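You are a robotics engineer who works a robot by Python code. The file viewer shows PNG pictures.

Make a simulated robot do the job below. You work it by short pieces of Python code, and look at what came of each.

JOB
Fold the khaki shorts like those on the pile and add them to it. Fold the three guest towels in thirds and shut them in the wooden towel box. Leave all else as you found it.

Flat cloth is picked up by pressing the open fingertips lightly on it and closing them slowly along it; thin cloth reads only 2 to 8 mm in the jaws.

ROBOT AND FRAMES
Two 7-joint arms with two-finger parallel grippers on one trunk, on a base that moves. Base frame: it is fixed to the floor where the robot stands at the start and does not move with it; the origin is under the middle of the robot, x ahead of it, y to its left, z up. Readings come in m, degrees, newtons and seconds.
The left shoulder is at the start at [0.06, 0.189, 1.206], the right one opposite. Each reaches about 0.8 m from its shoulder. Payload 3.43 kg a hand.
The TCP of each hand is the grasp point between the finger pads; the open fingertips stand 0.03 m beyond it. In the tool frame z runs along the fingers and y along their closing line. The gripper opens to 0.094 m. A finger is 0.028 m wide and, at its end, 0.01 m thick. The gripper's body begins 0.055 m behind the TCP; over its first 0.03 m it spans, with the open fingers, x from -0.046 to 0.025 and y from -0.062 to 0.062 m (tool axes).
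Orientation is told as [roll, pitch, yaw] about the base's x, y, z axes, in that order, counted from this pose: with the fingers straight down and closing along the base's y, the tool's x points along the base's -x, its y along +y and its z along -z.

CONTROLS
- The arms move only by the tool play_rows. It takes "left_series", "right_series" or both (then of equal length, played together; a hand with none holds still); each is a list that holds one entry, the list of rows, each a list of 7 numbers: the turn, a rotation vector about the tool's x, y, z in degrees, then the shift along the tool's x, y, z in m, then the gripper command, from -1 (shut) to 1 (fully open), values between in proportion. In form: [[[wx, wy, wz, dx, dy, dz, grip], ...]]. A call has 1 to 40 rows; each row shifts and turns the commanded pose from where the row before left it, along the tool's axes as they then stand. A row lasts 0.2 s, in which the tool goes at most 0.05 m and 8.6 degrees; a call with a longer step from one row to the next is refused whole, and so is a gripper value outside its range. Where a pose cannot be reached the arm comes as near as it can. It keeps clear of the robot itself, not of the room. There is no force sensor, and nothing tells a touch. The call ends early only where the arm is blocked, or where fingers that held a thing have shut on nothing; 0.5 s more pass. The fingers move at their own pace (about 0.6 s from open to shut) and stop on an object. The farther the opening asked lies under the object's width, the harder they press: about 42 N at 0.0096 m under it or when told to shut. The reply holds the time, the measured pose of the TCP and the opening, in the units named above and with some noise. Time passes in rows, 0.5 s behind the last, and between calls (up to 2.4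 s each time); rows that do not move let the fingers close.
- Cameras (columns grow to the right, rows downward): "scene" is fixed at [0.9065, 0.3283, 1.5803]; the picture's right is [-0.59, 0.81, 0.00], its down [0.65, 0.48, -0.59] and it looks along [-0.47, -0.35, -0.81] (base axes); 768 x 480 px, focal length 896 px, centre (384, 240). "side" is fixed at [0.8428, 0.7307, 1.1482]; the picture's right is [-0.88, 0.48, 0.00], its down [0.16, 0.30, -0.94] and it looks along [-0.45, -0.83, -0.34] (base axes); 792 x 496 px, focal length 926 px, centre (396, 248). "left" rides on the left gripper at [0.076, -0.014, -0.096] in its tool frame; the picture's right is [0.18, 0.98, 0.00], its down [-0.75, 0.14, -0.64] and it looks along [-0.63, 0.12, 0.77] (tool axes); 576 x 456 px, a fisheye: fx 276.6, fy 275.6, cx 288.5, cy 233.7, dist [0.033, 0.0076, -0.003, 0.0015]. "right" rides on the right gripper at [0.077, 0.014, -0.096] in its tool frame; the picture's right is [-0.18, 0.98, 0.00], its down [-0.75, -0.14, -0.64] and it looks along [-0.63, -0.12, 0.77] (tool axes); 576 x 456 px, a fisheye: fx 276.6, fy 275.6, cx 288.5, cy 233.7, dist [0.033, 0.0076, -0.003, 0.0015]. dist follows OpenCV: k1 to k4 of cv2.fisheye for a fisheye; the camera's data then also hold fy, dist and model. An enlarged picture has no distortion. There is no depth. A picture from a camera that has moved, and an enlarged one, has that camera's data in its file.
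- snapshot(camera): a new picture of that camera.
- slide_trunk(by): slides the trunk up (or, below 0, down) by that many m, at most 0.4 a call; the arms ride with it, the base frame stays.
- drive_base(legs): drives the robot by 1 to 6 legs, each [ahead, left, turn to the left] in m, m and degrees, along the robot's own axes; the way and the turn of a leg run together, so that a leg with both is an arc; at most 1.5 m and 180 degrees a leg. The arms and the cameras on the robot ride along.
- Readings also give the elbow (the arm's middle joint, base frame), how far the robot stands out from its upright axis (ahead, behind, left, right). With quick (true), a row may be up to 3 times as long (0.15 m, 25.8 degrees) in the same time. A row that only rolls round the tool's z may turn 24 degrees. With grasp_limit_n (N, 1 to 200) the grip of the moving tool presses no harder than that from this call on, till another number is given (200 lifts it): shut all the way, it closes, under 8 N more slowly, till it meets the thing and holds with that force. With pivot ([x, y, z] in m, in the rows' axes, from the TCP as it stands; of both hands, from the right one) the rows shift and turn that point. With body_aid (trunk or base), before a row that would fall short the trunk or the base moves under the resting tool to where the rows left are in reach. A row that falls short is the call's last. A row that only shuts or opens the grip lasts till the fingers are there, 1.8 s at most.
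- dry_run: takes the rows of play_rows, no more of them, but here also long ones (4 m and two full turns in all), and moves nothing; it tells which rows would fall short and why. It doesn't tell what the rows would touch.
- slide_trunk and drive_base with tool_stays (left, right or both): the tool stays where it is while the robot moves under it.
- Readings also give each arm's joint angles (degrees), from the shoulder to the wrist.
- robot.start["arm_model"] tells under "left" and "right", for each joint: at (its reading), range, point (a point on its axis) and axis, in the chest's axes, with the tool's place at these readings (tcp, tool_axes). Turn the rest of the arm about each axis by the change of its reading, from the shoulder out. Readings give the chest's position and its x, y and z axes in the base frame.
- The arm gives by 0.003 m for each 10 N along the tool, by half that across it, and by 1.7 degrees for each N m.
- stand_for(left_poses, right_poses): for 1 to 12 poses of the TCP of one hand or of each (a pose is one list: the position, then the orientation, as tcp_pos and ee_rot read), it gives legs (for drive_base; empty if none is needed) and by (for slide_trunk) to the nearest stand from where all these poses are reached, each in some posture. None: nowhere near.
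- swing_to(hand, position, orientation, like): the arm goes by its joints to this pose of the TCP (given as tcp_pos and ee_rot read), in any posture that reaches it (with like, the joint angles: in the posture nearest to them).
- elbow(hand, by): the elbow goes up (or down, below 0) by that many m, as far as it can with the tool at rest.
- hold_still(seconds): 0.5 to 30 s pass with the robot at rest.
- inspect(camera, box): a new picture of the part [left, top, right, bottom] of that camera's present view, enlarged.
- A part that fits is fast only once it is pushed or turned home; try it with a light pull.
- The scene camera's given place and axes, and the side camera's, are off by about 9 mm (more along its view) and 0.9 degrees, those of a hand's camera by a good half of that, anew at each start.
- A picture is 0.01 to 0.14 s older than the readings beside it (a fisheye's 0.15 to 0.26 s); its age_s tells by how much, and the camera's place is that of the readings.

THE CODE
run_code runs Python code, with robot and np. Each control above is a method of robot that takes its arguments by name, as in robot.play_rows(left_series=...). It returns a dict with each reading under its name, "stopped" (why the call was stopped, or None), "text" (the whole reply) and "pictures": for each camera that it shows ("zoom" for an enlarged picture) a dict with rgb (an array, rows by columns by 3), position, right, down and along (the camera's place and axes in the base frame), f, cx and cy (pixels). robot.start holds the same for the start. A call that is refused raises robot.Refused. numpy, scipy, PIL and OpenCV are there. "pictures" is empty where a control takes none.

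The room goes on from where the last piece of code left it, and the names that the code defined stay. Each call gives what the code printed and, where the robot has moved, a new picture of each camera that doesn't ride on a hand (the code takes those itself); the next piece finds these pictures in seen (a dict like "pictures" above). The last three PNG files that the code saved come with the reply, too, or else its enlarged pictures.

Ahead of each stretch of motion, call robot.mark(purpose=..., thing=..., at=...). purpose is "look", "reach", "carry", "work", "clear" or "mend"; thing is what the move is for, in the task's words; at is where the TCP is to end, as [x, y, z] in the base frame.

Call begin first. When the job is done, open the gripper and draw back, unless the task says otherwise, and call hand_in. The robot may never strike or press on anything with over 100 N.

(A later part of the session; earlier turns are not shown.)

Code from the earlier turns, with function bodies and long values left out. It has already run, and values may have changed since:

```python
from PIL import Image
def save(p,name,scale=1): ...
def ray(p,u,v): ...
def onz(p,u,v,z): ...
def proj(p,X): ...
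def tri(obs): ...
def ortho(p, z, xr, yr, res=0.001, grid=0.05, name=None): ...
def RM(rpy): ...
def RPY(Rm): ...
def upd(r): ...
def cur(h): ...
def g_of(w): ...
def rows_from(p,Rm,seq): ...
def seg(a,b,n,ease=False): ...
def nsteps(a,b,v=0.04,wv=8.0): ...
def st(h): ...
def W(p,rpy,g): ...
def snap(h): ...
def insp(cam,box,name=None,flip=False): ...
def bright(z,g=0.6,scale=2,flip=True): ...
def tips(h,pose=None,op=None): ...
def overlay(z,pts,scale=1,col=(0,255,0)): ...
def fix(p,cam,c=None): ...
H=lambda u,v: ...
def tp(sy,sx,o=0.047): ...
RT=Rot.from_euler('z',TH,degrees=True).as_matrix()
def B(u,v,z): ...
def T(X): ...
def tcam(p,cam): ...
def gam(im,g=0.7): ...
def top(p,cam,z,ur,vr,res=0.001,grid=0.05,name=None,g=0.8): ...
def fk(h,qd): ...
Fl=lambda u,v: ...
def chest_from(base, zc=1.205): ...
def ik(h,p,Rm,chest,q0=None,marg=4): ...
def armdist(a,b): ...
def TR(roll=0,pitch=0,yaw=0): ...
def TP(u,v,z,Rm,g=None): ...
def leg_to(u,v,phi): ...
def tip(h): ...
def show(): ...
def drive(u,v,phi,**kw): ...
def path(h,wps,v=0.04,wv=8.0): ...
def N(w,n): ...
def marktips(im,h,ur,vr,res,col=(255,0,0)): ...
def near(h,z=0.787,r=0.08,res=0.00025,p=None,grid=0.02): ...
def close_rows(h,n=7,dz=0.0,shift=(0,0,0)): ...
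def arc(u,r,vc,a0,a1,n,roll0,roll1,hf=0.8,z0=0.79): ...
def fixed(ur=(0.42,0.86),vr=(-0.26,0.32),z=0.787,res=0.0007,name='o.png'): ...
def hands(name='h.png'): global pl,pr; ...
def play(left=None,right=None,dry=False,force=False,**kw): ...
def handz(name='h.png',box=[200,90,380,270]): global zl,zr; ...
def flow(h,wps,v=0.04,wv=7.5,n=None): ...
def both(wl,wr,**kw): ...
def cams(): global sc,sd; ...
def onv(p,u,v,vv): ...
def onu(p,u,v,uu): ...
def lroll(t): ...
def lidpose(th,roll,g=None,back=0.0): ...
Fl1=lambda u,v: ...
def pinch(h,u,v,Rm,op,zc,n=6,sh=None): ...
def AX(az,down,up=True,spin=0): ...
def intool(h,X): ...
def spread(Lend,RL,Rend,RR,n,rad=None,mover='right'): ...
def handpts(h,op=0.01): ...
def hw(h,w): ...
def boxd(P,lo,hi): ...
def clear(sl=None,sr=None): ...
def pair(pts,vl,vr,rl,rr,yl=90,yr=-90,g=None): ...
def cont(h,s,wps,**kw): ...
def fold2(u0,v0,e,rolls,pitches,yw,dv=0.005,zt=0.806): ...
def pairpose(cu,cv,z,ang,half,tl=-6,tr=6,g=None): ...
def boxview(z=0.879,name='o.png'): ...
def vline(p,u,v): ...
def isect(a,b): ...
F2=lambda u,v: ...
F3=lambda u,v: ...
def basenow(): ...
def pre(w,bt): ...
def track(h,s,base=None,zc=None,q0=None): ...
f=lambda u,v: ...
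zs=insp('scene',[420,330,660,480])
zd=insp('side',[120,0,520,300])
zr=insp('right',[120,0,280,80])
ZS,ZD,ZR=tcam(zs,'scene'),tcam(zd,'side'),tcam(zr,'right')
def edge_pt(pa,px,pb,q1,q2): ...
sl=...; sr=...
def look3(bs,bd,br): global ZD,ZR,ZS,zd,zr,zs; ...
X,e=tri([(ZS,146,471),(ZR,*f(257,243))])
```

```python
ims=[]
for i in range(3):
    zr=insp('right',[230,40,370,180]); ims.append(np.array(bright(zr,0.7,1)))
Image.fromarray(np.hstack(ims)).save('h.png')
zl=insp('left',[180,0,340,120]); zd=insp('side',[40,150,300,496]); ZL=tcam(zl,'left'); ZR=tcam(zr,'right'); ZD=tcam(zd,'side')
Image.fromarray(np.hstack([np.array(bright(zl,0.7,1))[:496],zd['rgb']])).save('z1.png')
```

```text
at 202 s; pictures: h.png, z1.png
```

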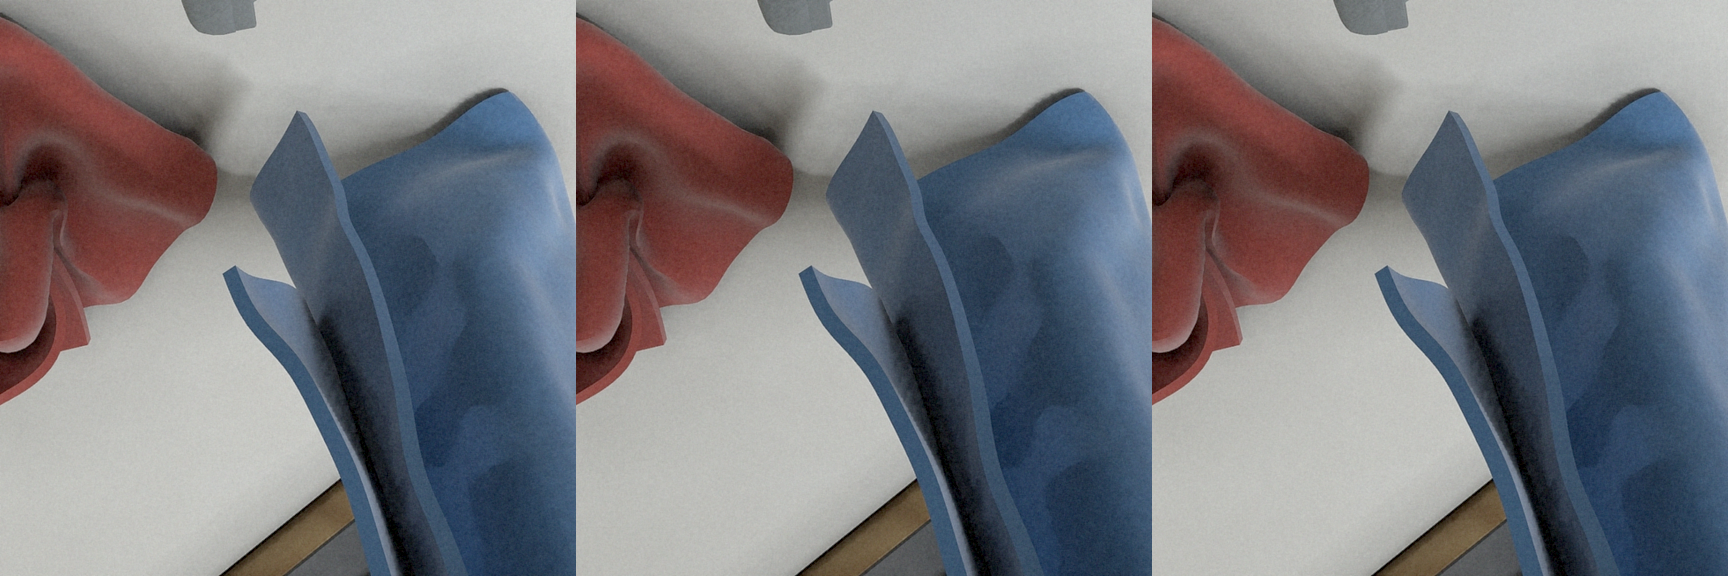

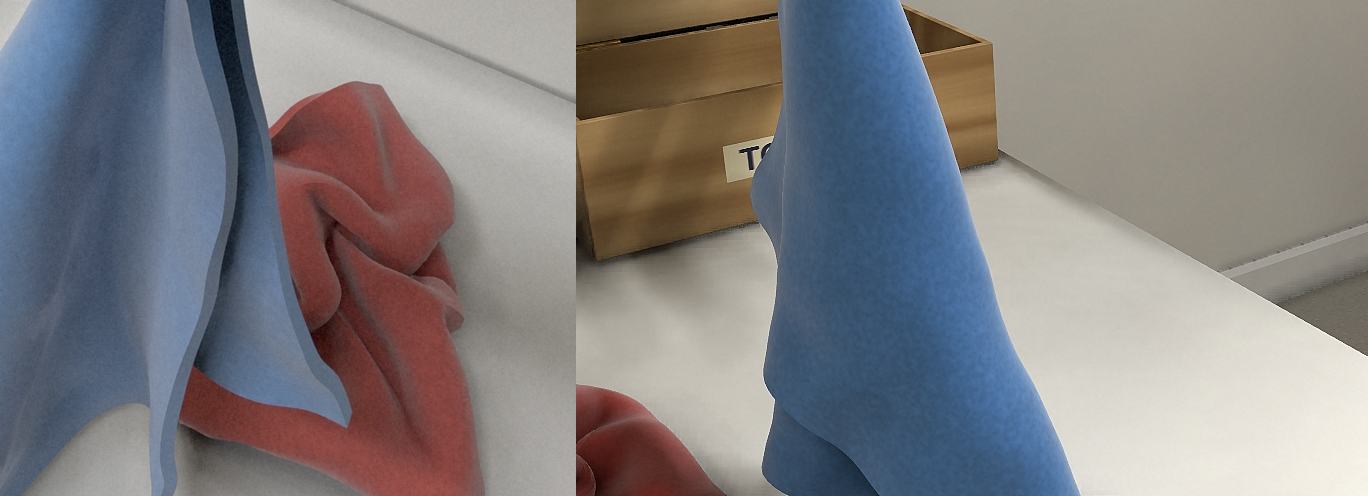

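```python
X,e=tri([(ZL,*f(348,422)),(ZR,*f(230,269))]); print(X,e,tri([(ZL,*f(348,422)),(ZR,*f(230,269)),(ZD,176,197)]))
def curve(pa,A,pb,Bq):
    "match points A (pa) to polyline Bq (pb)"
    Bd=np.vstack([np.linspace(a,b,30) for a,b in zip(Bq[:-1],Bq[1:])]); out=[]
    for a in A:
        c=[tri([(pa,*f(*a)),(pb,*f(*b))]) for b in Bd]; k=int(np.argmin([x[1][0] for x in c])); out.append(c[k]); print(a,Bd[k].round(),c[k])
    return out
print('lower'); curve(ZL,[(300,410),(250,394),(200,371)],ZR,[(235,266),(255,279),(295,287),(310,300)])
print('short'); curve(ZL,[(325,365),(295,290),(275,200)],ZR,[(229,272),(248,320),(285,365),(320,425),(355,510),(375,576)])
print('long'); curve(ZL,[(168,490),(180,390),(212,290),(230,180)],ZR,[(301,112),(335,180),(345,220),(375,290),(400,380),(415,460),(450,560)]);
```

```text
[0.7506 0.0642 0.918 ] [0.0014, 0.0014] (array([0.7487, 0.0633, 0.9218]), [0.0023, 0.0019, 0.0012])
lower
(300, 410) [281. 284.] (array([0.7447, 0.0786, 0.9194]), [0.0, 0.0])
(250, 394) [295. 287.] (array([0.7485, 0.0919, 0.9068]), [0.0003, 0.0003])
(200, 371) [306. 297.] (array([0.7542, 0.1074, 0.894 ]), [0.0009, 0.0009])
short
(325, 365) [247. 317.] (array([0.7552, 0.0747, 0.926 ]), [0.0, 0.0])
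(295, 290) [337. 466.] (array([0.7449, 0.0932, 0.9674]), [0.0, 0.0])
(275, 200) [375. 576.] (array([0.7493, 0.1058, 0.9868]), [0.0021, 0.0021])
long
(168, 490) [339. 197.] (array([0.7335, 0.1054, 0.8662]), [0.0001, 0.0001])
(180, 390) [386. 330.] (array([0.7325, 0.1128, 0.9218]), [0.0001, 0.0001])
(212, 290) [423. 484.] (array([0.7339, 0.1141, 0.9681]), [0.0001, 0.0001])
(230, 180) [450. 560.] (array([0.7404, 0.1186, 0.9886]), [0.0077, 0.0077])
at 202 s; pictures: none, as the robot has not moved
```

```python
Rg=AX(80,33); d_=RT.T@Rg[:,2]; Xg=np.array([0.749,0.092,0.922])
s=flow('right',[TP(*(Xg-0.075*d_),Rg),TP(*(Xg-0.035*d_),Rg),TP(*Xg,Rg)],v=0.028)
print(len(s),clear(None,s),[x[0].tolist() for x in track('right',s)][::2]); print(play(None,s,dry=True))
robot.mark(purpose='reach',thing='blue guest towel',at=s[-1][0].tolist())
play(None,s); show()
zr=insp('right',[200,90,380,270]); zl=insp('left',[160,0,320,120])
Image.fromarray(np.hstack([np.array(bright(zl,0.7,1)),np.array(bright(zr,0.7,1))])).save('h.png')
```

```text
7 {} [[-9.0, 37.0, 20.0, 115.0, 123.0, 51.0, 8.0], [-9.0, 51.0, 12.0, 98.0, 101.0, 50.0, 24.0], [-12.0, 51.0, 30.0, 70.0, 91.0, 51.0, 36.0], [-17.0, 59.0, 27.0, 63.0, 94.0, 48.0, 38.0]]
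every row is in reach
t 203.6 stopped None base uv [ 0.212 -0.051] 0.1 chest z 1.205
left tip [0.7246 0.1499 1.105 ] rpy [ -7.1 -27.3  14.5] open 0.0035 q [1.7, 15.5, 6.1, 116.9, 4.8, 13.2, 6.8]
right tip [0.7483 0.0921 0.9219] rpy [-1.000e-01  5.680e+01 -1.001e+02] open 0.0346 q [-17.1, 66.3, 8.0, 79.2, 97.4, 48.7, 31.9]
at 204 s; pictures: scene, side, h.png
```

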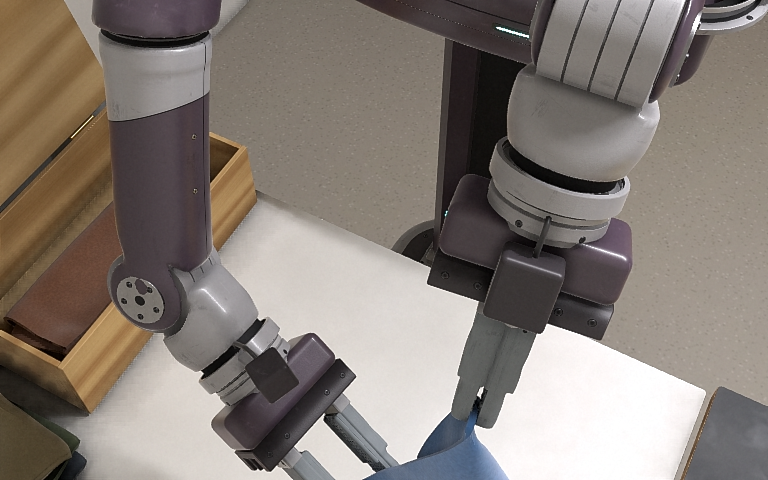

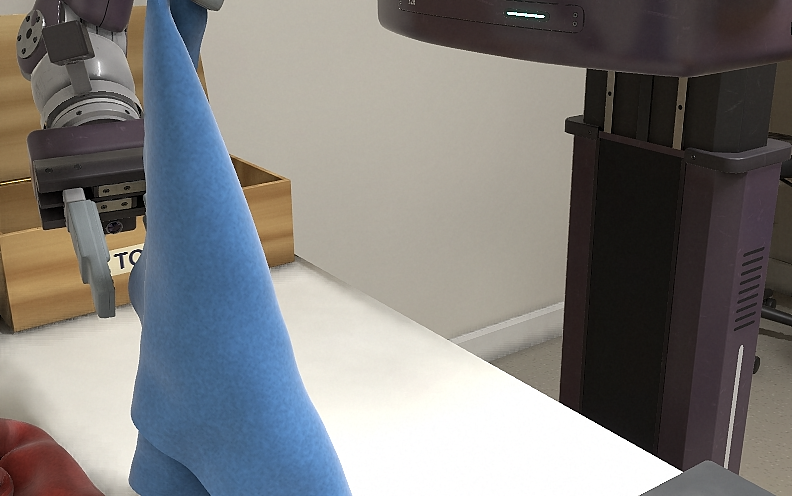

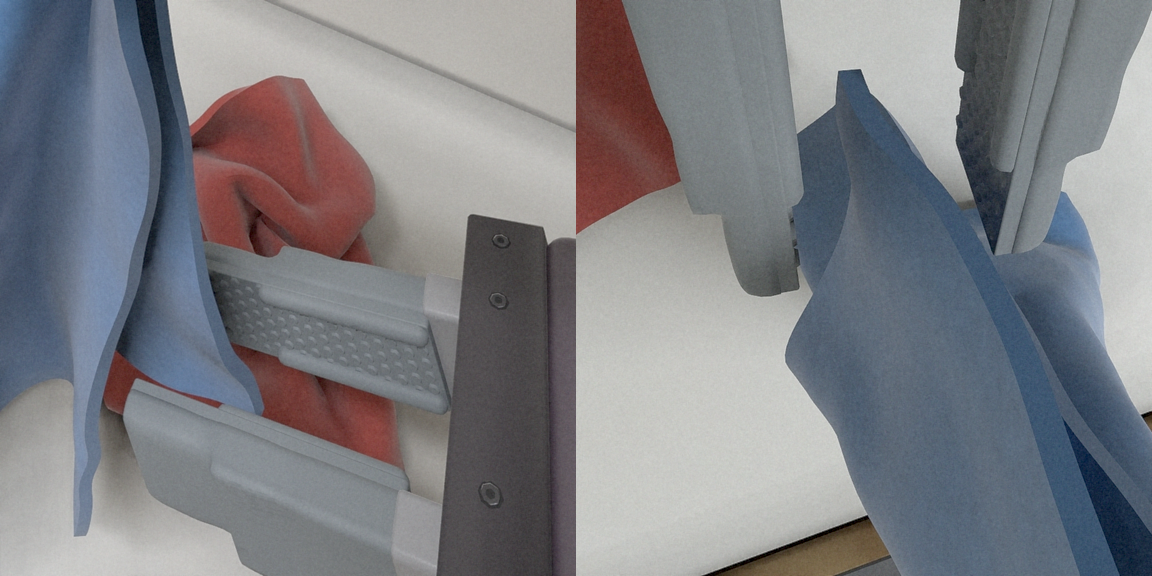

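```python
a=st('right'); robot.mark(purpose='reach',thing='blue guest towel',at=a[0].tolist())
play(None,[(a[0],a[1],-1.0)]); show()
sl,sr=spread((0.745,0.125,1.11),TR(-25,-28,-90),(0.745,-0.065,1.11),TR(8,-28,-90),17)
print(clear(sl,sr)); print(play(sl,sr,dry=True))
wl,wr=pair([(0.755,1.045,-26),(0.67,0.935,-18),(0.59,0.87,-8),(0.545,0.85,0)],0.13,-0.068,-25,8,yl=-90)
sl2,sr2=cont('left',sl,wl),cont('right',sr,wr); print(clear(sl2,sr2))
print([(x[0].tolist(),x[1]) for x in track('left',sl+sl2)][::3]); print([(x[0].tolist(),x[1]) for x in track('right',sr+sr2)][::3])
zr=insp('right',[200,90,380,270]); zl=insp('left',[160,0,320,120])
Image.fromarray(np.hstack([np.array(bright(zl,0.7,1)),np.array(bright(zr,0.7,1))])).save('h.png')
```

```text
t 204.2 stopped None base uv [ 0.212 -0.051] 0.1 chest z 1.205
left tip [0.7248 0.15   1.105 ] rpy [ -7.1 -27.3  14.5] open 0.0035 q [1.7, 15.5, 6.1, 116.9, 4.8, 13.2, 6.8]
right tip [0.7486 0.0922 0.9219] rpy [  0.5  57.1 -99.6] open 0.003 q [-17.0, 66.3, 8.2, 79.3, 98.0, 48.9, 31.0]
{}
every row is in reach
{}
[([2.0, 16.0, 7.0, 116.0, 9.0, 13.0, -2.0], 0.0), ([4.0, 11.0, 17.0, 111.0, 31.0, 12.0, -39.0], 0.0), ([6.0, 2.0, 33.0, 101.0, 47.0, 16.0, -73.0], 0.0), ([8.0, -2.0, 43.0, 93.0, 53.0, 22.0, -98.0], 0.0), ([10.0, -2.0, 47.0, 87.0, 53.0, 29.0, -117.0], 0.0), ([11.0, -1.0, 49.0, 82.0, 52.0, 35.0, -130.0], 0.0), ([12.0, 9.0, 54.0, 74.0, 56.0, 34.0, -142.0], 0.0), ([15.0, 8.0, 69.0, 75.0, 65.0, 31.0, -158.0], 0.0), ([18.0, 14.0, 74.0, 77.0, 59.0, 30.0, -163.0], 0.0)]
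[([-17.0, 65.0, 8.0, 80.0, 96.0, 47.0, 32.0], 0.0), ([-16.0, 55.0, 8.0, 89.0, 93.0, 39.0, 31.0], 0.0), ([-16.0, 46.0, 7.0, 96.0, 86.0, 29.0, 34.0], 0.0), ([-17.0, 40.0, 2.0, 103.0, 72.0, 20.0, 46.0], 0.0), ([-19.0, 36.0, -5.0, 109.0, 38.0, 14.0, 77.0], 0.0), ([-21.0, 32.0, -8.0, 111.0, -3.0, 16.0, 116.0], 0.0), ([-20.0, 39.0, -5.0, 109.0, -11.0, 11.0, 122.0], 0.0), ([-23.0, 43.0, 2.0, 117.0, 3.0, -3.0, 111.0], 0.0), ([-26.0, 54.0, -1.0, 126.0, -32.0, -9.0, 148.0], 0.0)]
at 205 s; pictures: scene, side, h.png
```

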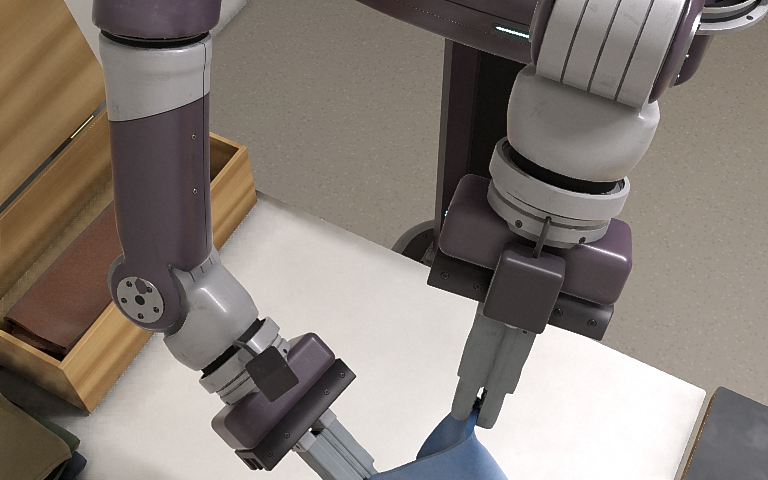

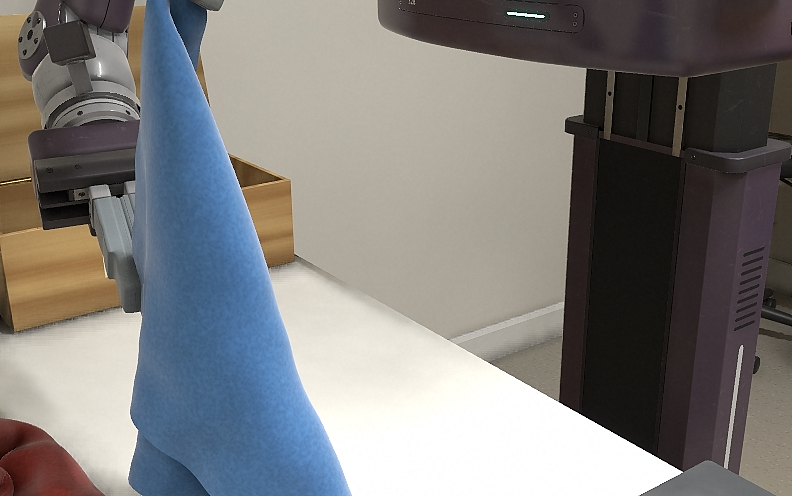

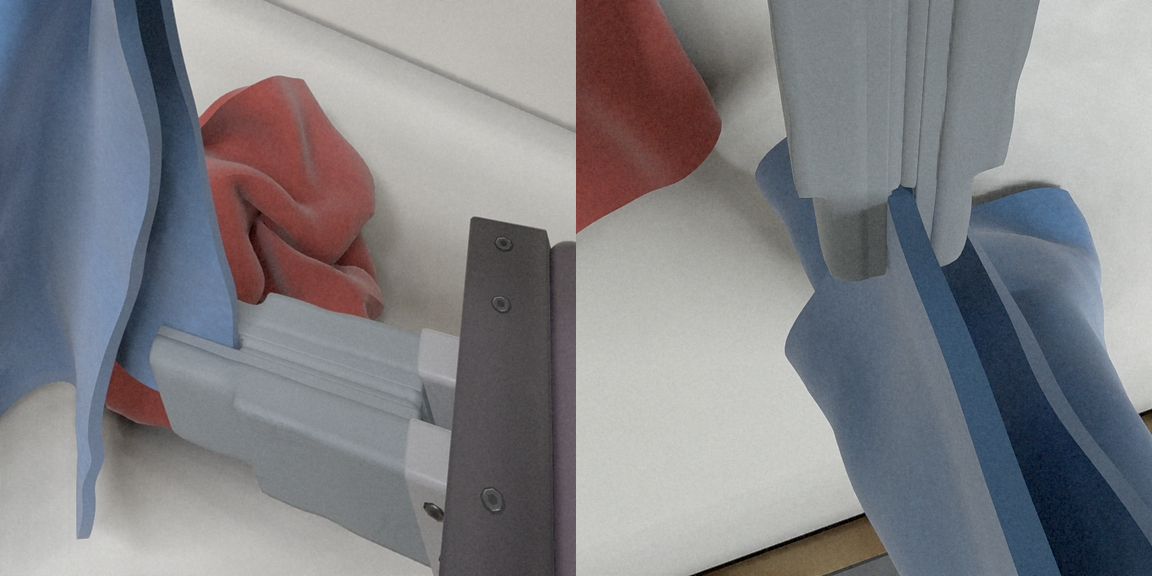

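```python
def fold1(u0,e,vl,vr,rl,yl=-90,z0=0.85,pl_=(2,8,14),zt=0.804):
    wl=[TP(u0+(e-u0)*a,vl,z,TR(rl,p,yl)) for a,z,p in zip((0.35,0.75,1),(z0-0.008,0.822,zt),pl_)]
    wr=[TP(u0+(e-u0)*a,vr,z,TR(r,p,-90)) for a,z,r,p in zip((0.35,0.75,1),(z0-0.008,0.822,zt),(-4,-7,-9),(0,3,8))]
    return wl,wr
for rl in(-25,-18,-12):
    sl,sr=spread((0.745,0.125,1.11),TR(rl,-28,-90),(0.745,-0.065,1.11),TR(8,-28,-90),17)
    wl,wr=pair([(0.755,1.045,-26),(0.67,0.935,-18),(0.59,0.87,-8),(0.545,0.85,0)],0.13,-0.068,rl,8,yl=-90); wr[-1]=TP(0.545,-0.068,0.85,TR(2,0,-90))
    a,b=cont('left',sl,wl,n=10),cont('right',sr,wr,n=10); sl2,sr2=sl+a,sr+b
    wl,wr=fold1(0.545,0.612,0.13,-0.068,rl)
    a,b=cont('left',sl2,wl,n=5),cont('right',sr2,wr,n=5); sl3,sr3=sl2+a,sr2+b
    print(rl,len(sl3),len(sr3),clear(sl3,sr3),play(sl3,sr3,dry=True))
```

```text
-25 32 32 {'Ldark': (0.042, 31), 'Lz': (0.013, 31), 'Rz': (0.017, 31)} every row is in reach
-18 32 32 {'hands': (0.048, 31), 'Lz': (0.014, 31), 'Rz': (0.017, 31)} every row is in reach
-12 32 32 {'hands': (0.039, 31), 'Lz': (0.016, 31), 'Rz': (0.017, 31)} every row is in reach
at 205 s; pictures: scene, side
```

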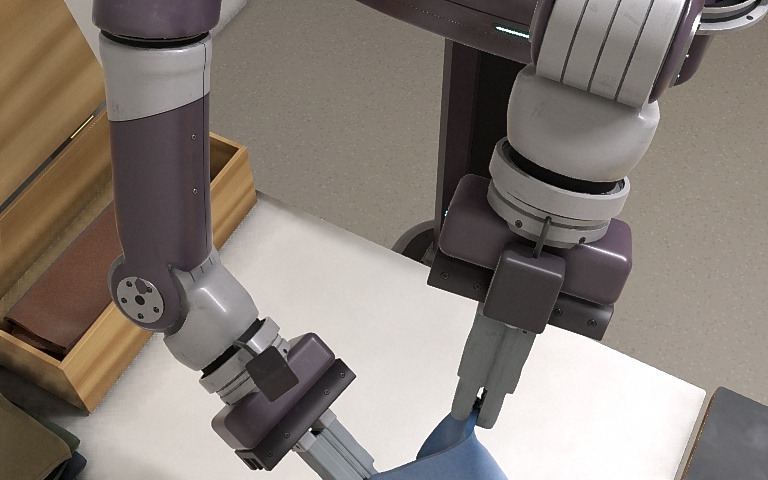

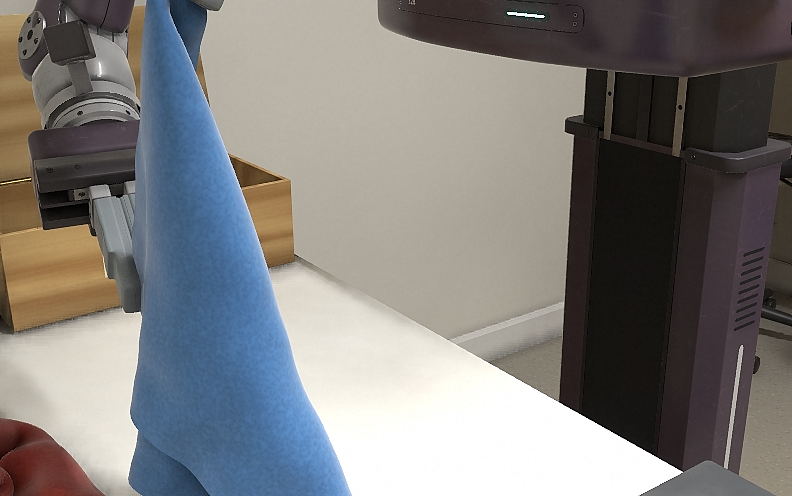

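```python
sl,sr=spread((0.745,0.125,1.11),TR(-20,-28,-90),(0.745,-0.067,1.11),TR(8,-28,-90),16)
robot.mark(purpose='work',thing='blue guest towel',at=sr[-1][0].tolist())
play(sl,sr); show(); hands()
```

```text
t 208.8 stopped None base uv [ 0.212 -0.051] 0.1 chest z 1.2079
left tip [0.7447 0.1247 1.11  ] rpy [ 27.8 -19.9 -89.7] open 0.0024 q [8.4, -1.7, 47.4, 83.9, 44.4, 31.4, -127.9]
right tip [ 0.7447 -0.0671  1.1103] rpy [ 27.7   8.1 -90.1] open 0.0027 q [-21.2, 30.5, -10.0, 113.8, -10.2, 17.2, 122.3]
at 209 s; pictures: scene, side, h.png
```

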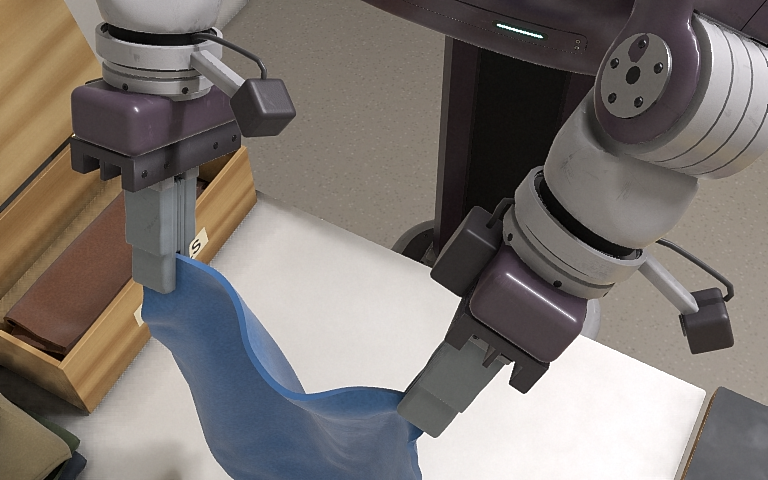

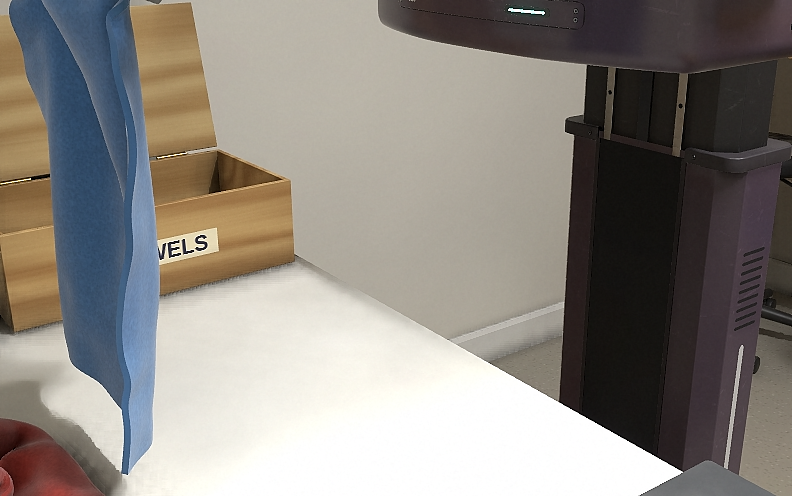

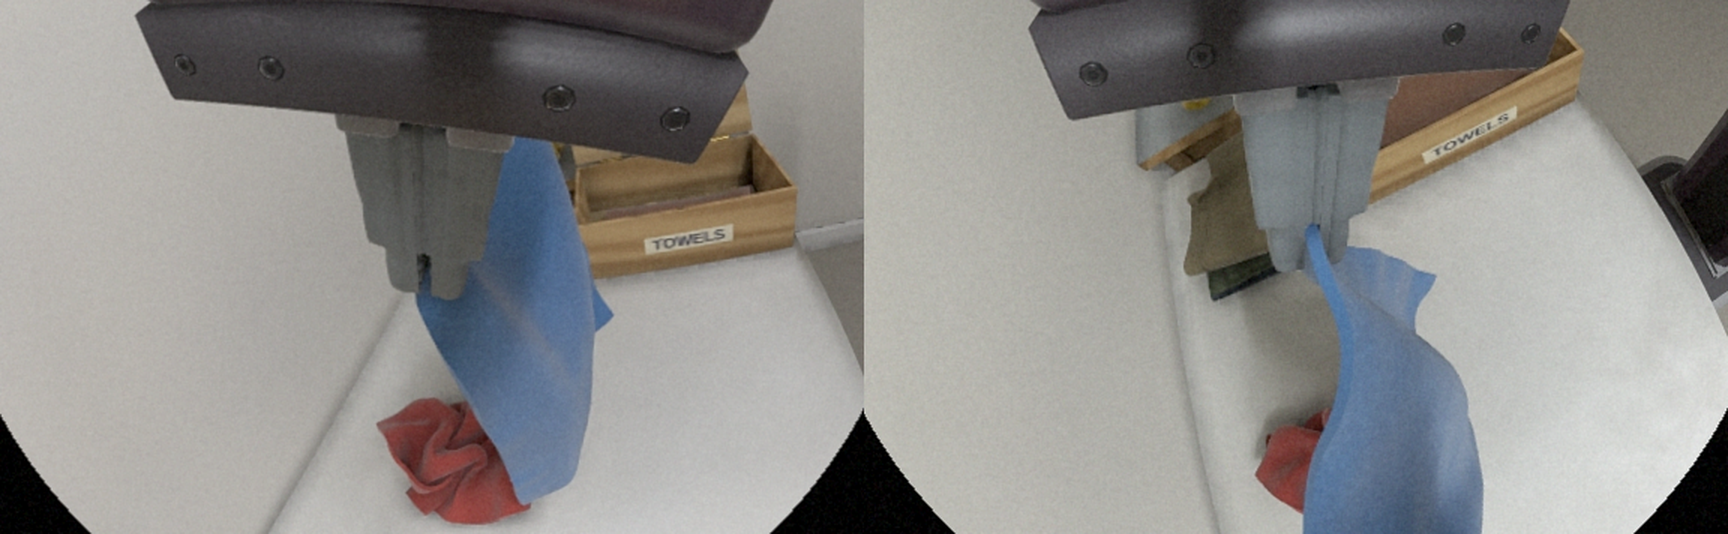

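```python
handz(); zs=insp('scene',[100,230,500,480]); zd=insp('side',[0,200,400,496])
Image.fromarray(np.vstack([np.pad(zs['rgb'],((0,0),(0,24),(0,0))),zd['rgb']])).save('z1.png')
pl=snap('left'); pr=snap('right'); cams(); PL,PR=tcam(pl,'left'),tcam(pr,'right')
Image.fromarray(np.hstack([np.array(bright(pl,0.7,1)),np.array(bright(pr,0.7,1))])).save('z2.png')
```

```text
at 213 s; pictures: h.png, z1.png, z2.png
```

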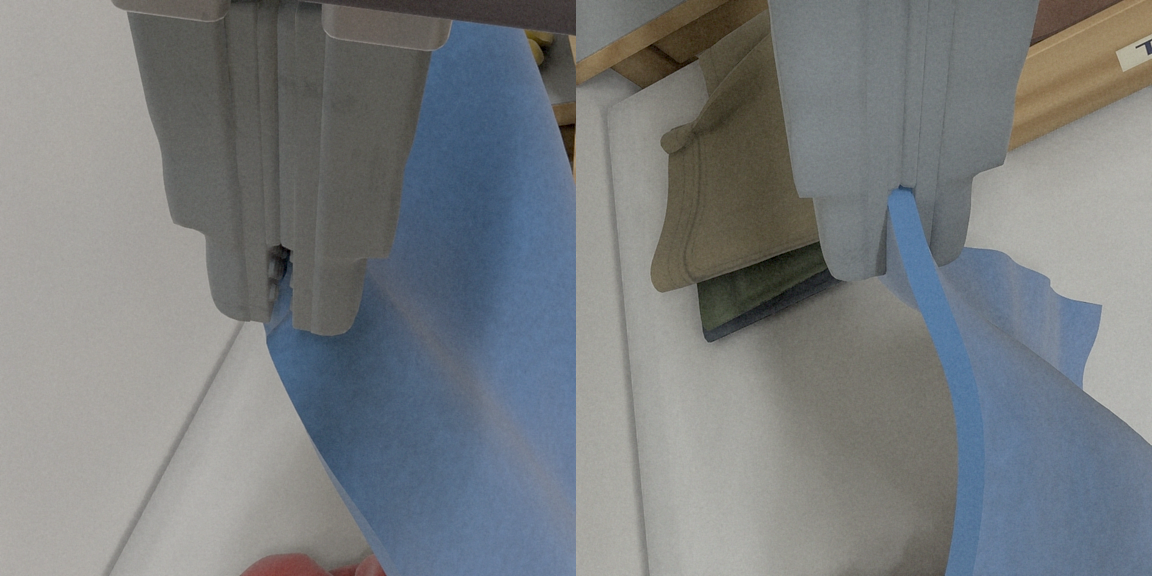

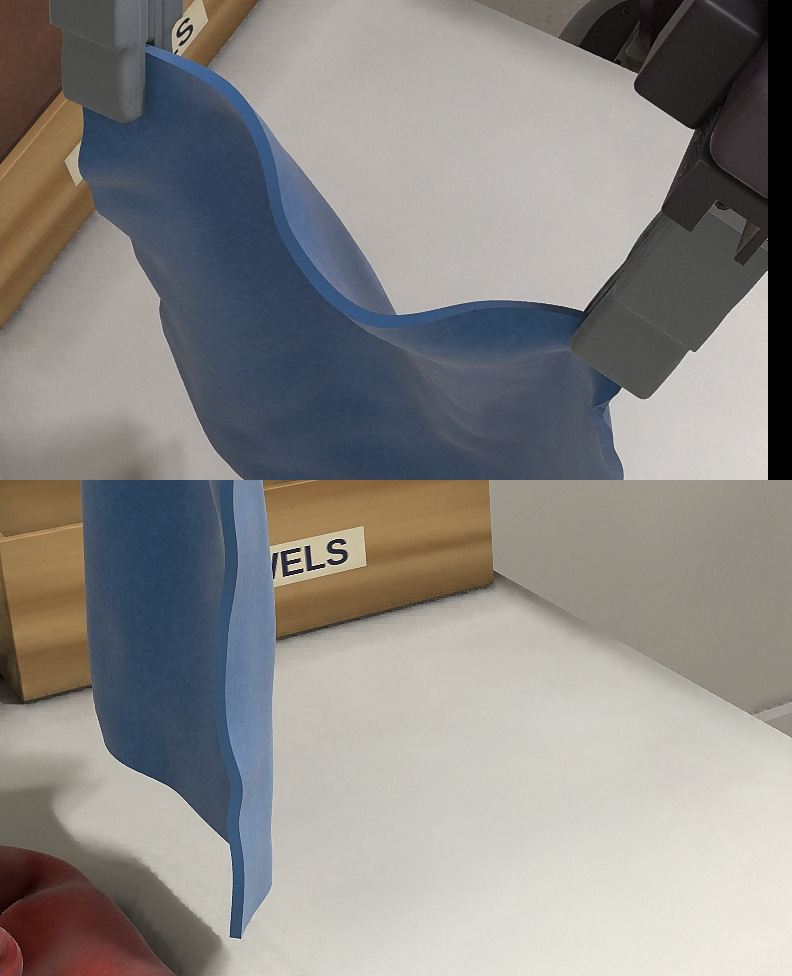

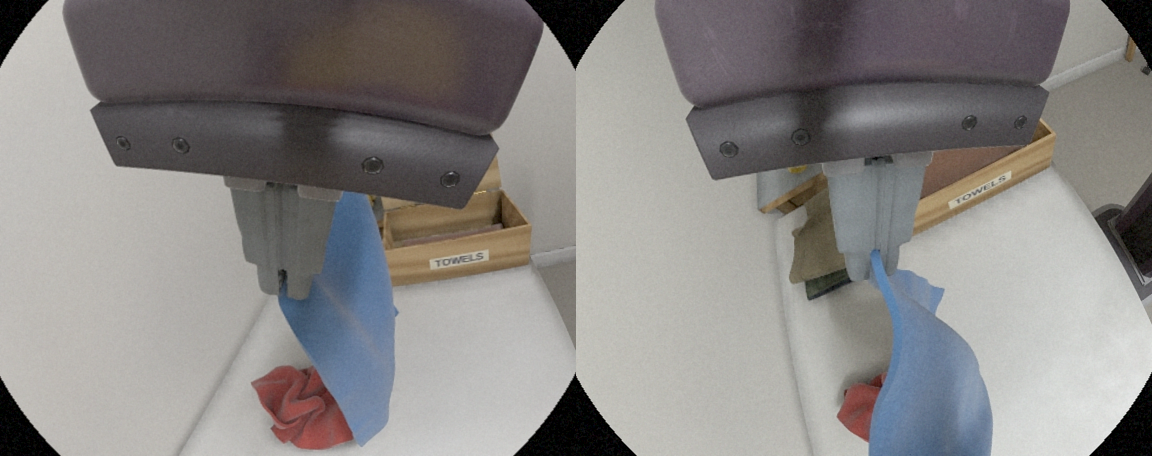

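```python
f1=lambda u,v:(575-u%576,455-v)
print(tri([(PL,*f1(361,445)),(tcam(zd,'side'),236,458)]), tri([(PL,*f1(398,313)),(PR,*f1(944,289))]))
```

```text
(array([0.7651, 0.1175, 0.8187]), [0.0042, 0.0042]) (array([ 0.7351, -0.0952,  0.834 ]), [0.004, 0.004])
at 213 s; pictures: none, as the robot has not moved
```

```python
wl,wr=pair([(0.752,1.055,-26),(0.67,0.935,-18),(0.59,0.87,-8),(0.545,0.85,0)],0.135,-0.074,-20,8,yl=-90); wr[-1]=TP(0.545,-0.074,0.85,TR(2,0,-90))
sl,sr=both(wl,wr,v=0.03)
print(len(sl),clear(sl,sr))
robot.mark(purpose='work',thing='blue guest towel',at=sr[-1][0].tolist())
play(sl,sr); show(); fixed(); hands()
```

```text
12 {}
t 216.3 stopped None base uv [ 0.212 -0.051] 0.1 chest z 1.2079
left tip [0.545  0.1345 0.8505] rpy [ -0.  -20.  -89.9] open 0.0024 q [15.2, 12.5, 76.5, 79.8, 50.9, 25.1, -154.1]
right tip [ 0.5452 -0.0741  0.8503] rpy [  0.    2.1 -90.1] open 0.0027 q [-29.5, 58.0, -3.9, 127.5, -34.5, -3.2, 154.1]
at 216 s; pictures: scene, side, o.png, h.png
```

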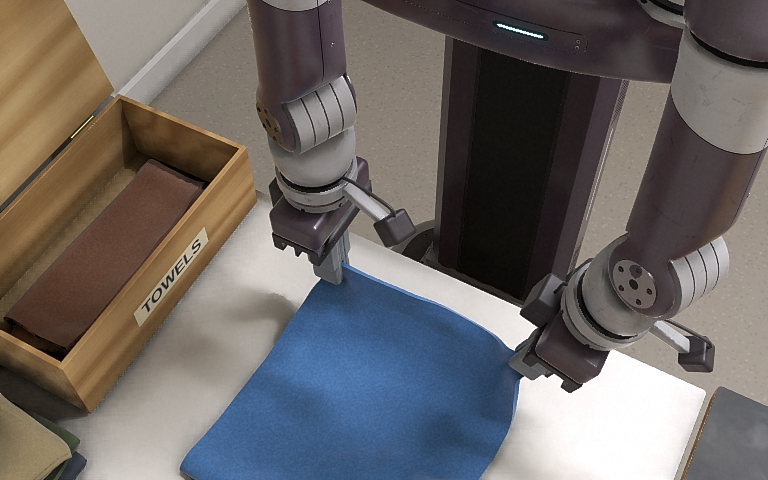

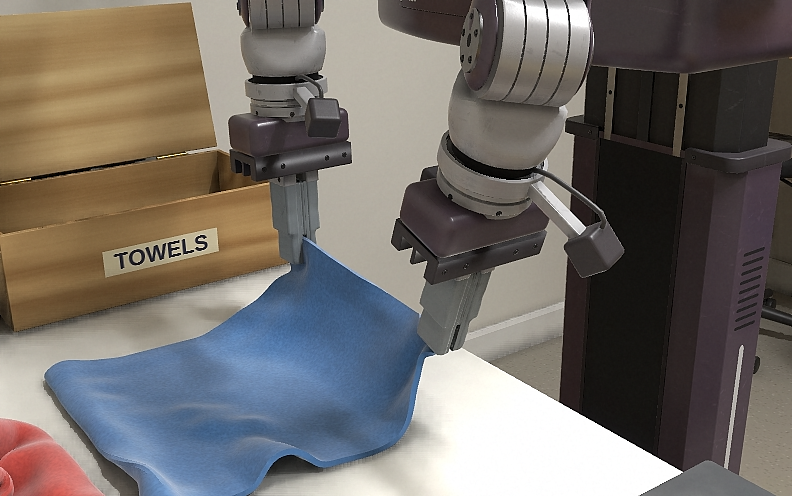

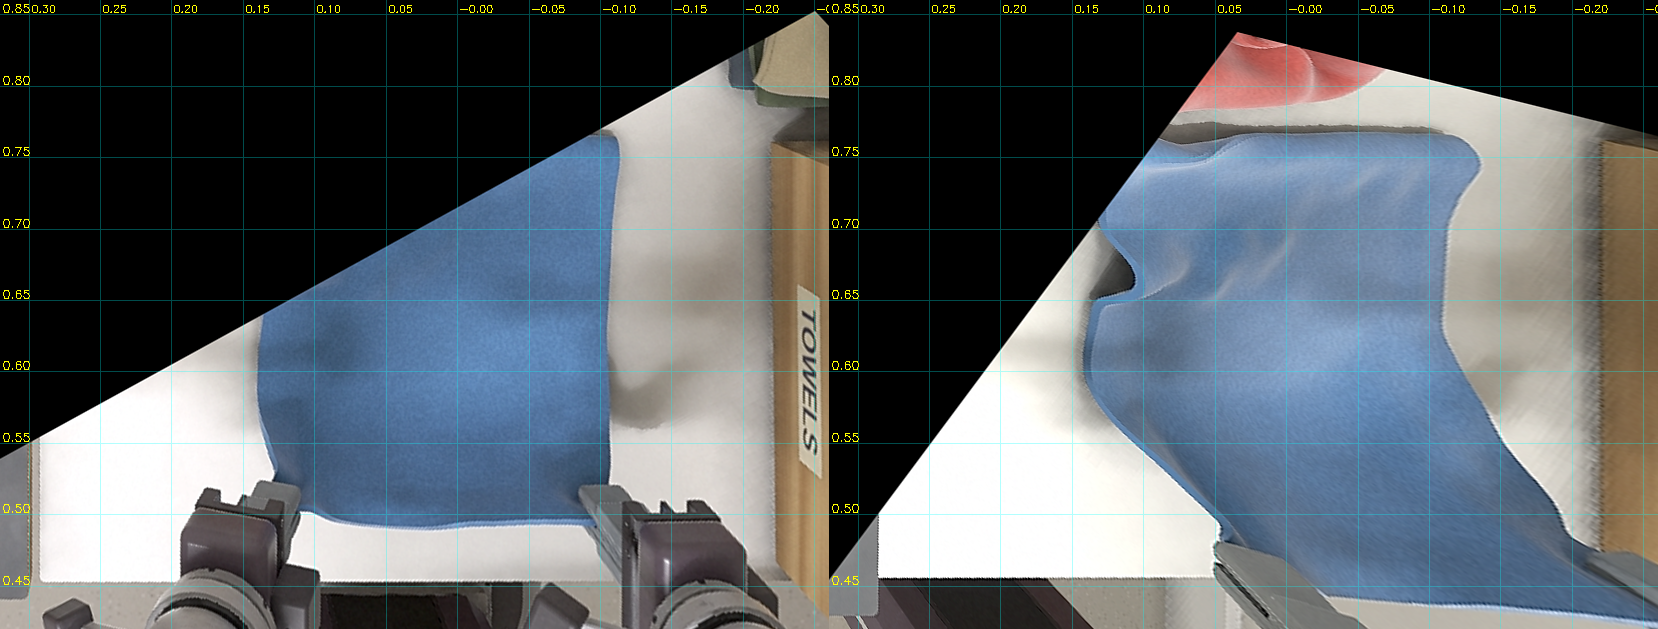

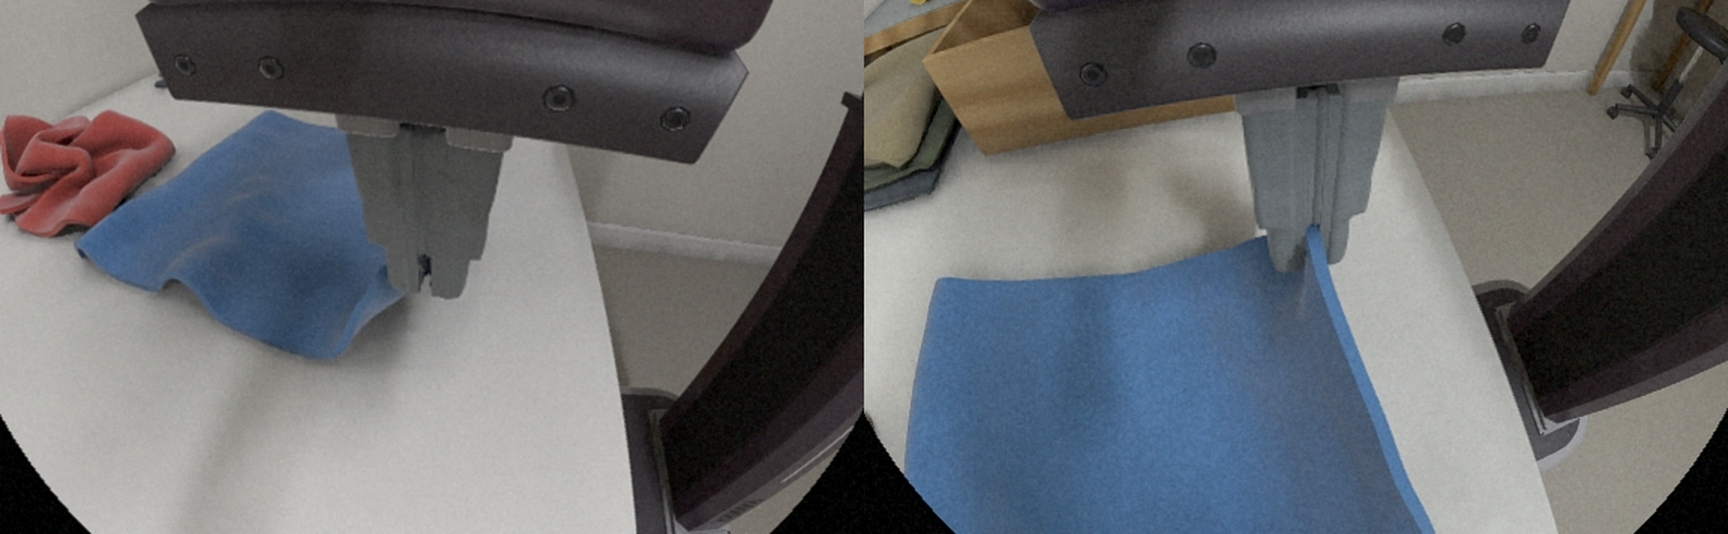

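```python
zl=insp('left',[380,150,560,330]); zd=insp('side',[20,330,290,496]); zs=insp('scene',[150,410,262,480]); zr=insp('right',[440,0,576,200])
Image.fromarray(np.hstack([np.array(bright(zl,0.7,1)),np.array(bright(zr,0.7,1))])).save('h.png')
Image.fromarray(np.vstack([np.pad(zs['rgb'],((0,0),(0,24),(0,0))),zd['rgb']])).save('z1.png')
```

```text
at 216 s; pictures: h.png, z1.png
```

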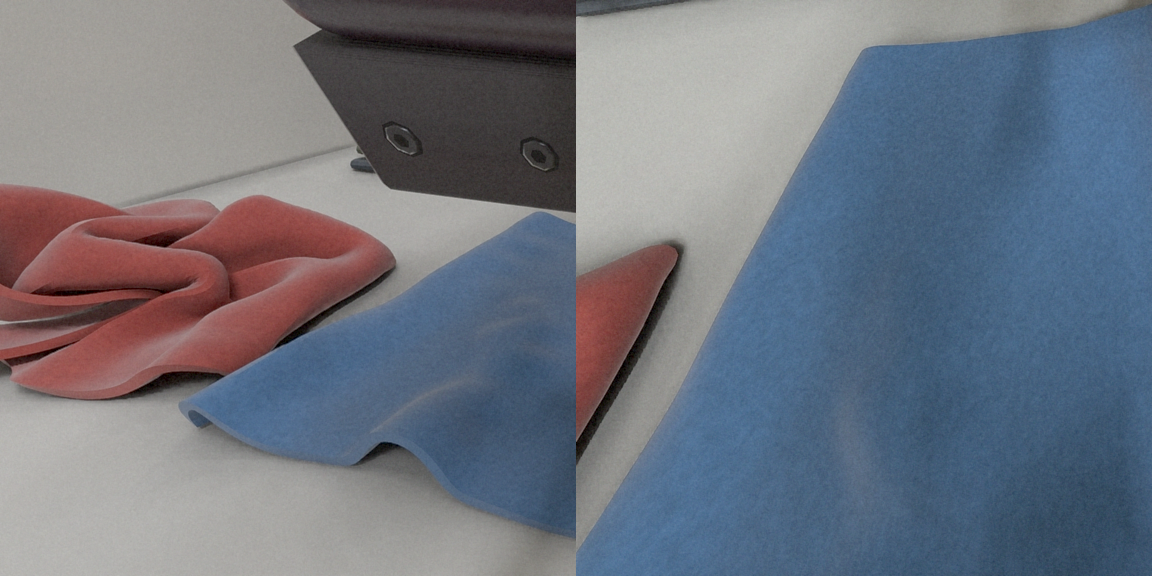

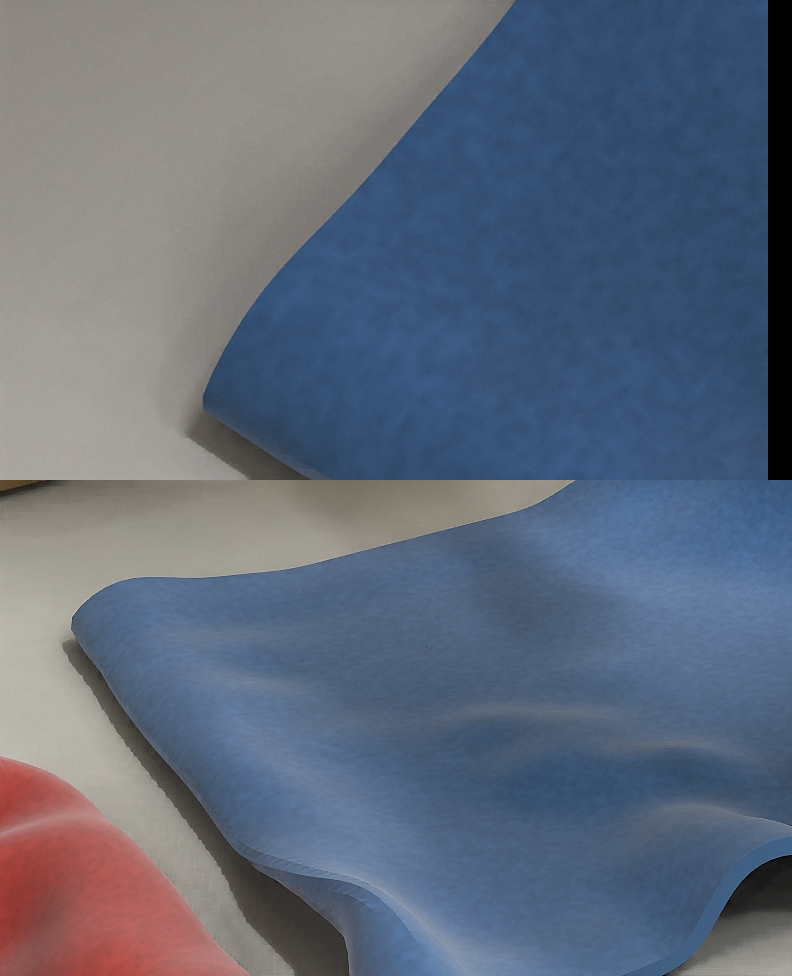

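```python
sl,sr=both([TP(0.485,0.135,0.855,TR(-20,3,-90))],[TP(0.485,-0.074,0.855,TR(2,2,-90))],v=0.016)
print(len(sl),clear(sl,sr),play(sl,sr,dry=True))
robot.mark(purpose='work',thing='blue guest towel',at=sr[-1][0].tolist())
play(sl,sr); show(); fixed()
zl=insp('left',[380,150,560,330]); zd=insp('side',[20,330,290,496])
Image.fromarray(np.hstack([np.array(bright(zl,0.7,1))[:496],zd['rgb']])).save('h.png')
```

```text
4 {} every row is in reach
t 217.8 stopped None base uv [ 0.212 -0.051] 0.1 chest z 1.2079
left tip [0.4842 0.1349 0.8548] rpy [ -3. -20. -90.] open 0.0024 q [18.3, 3.8, 82.7, 87.6, 50.8, 23.4, -158.7]
right tip [ 0.4847 -0.074   0.855 ] rpy [ -2.    1.9 -90.1] open 0.0027 q [-35.2, 51.2, 6.5, 131.5, -17.2, -9.3, 142.2]
at 218 s; pictures: scene, side, o.png, h.png
```

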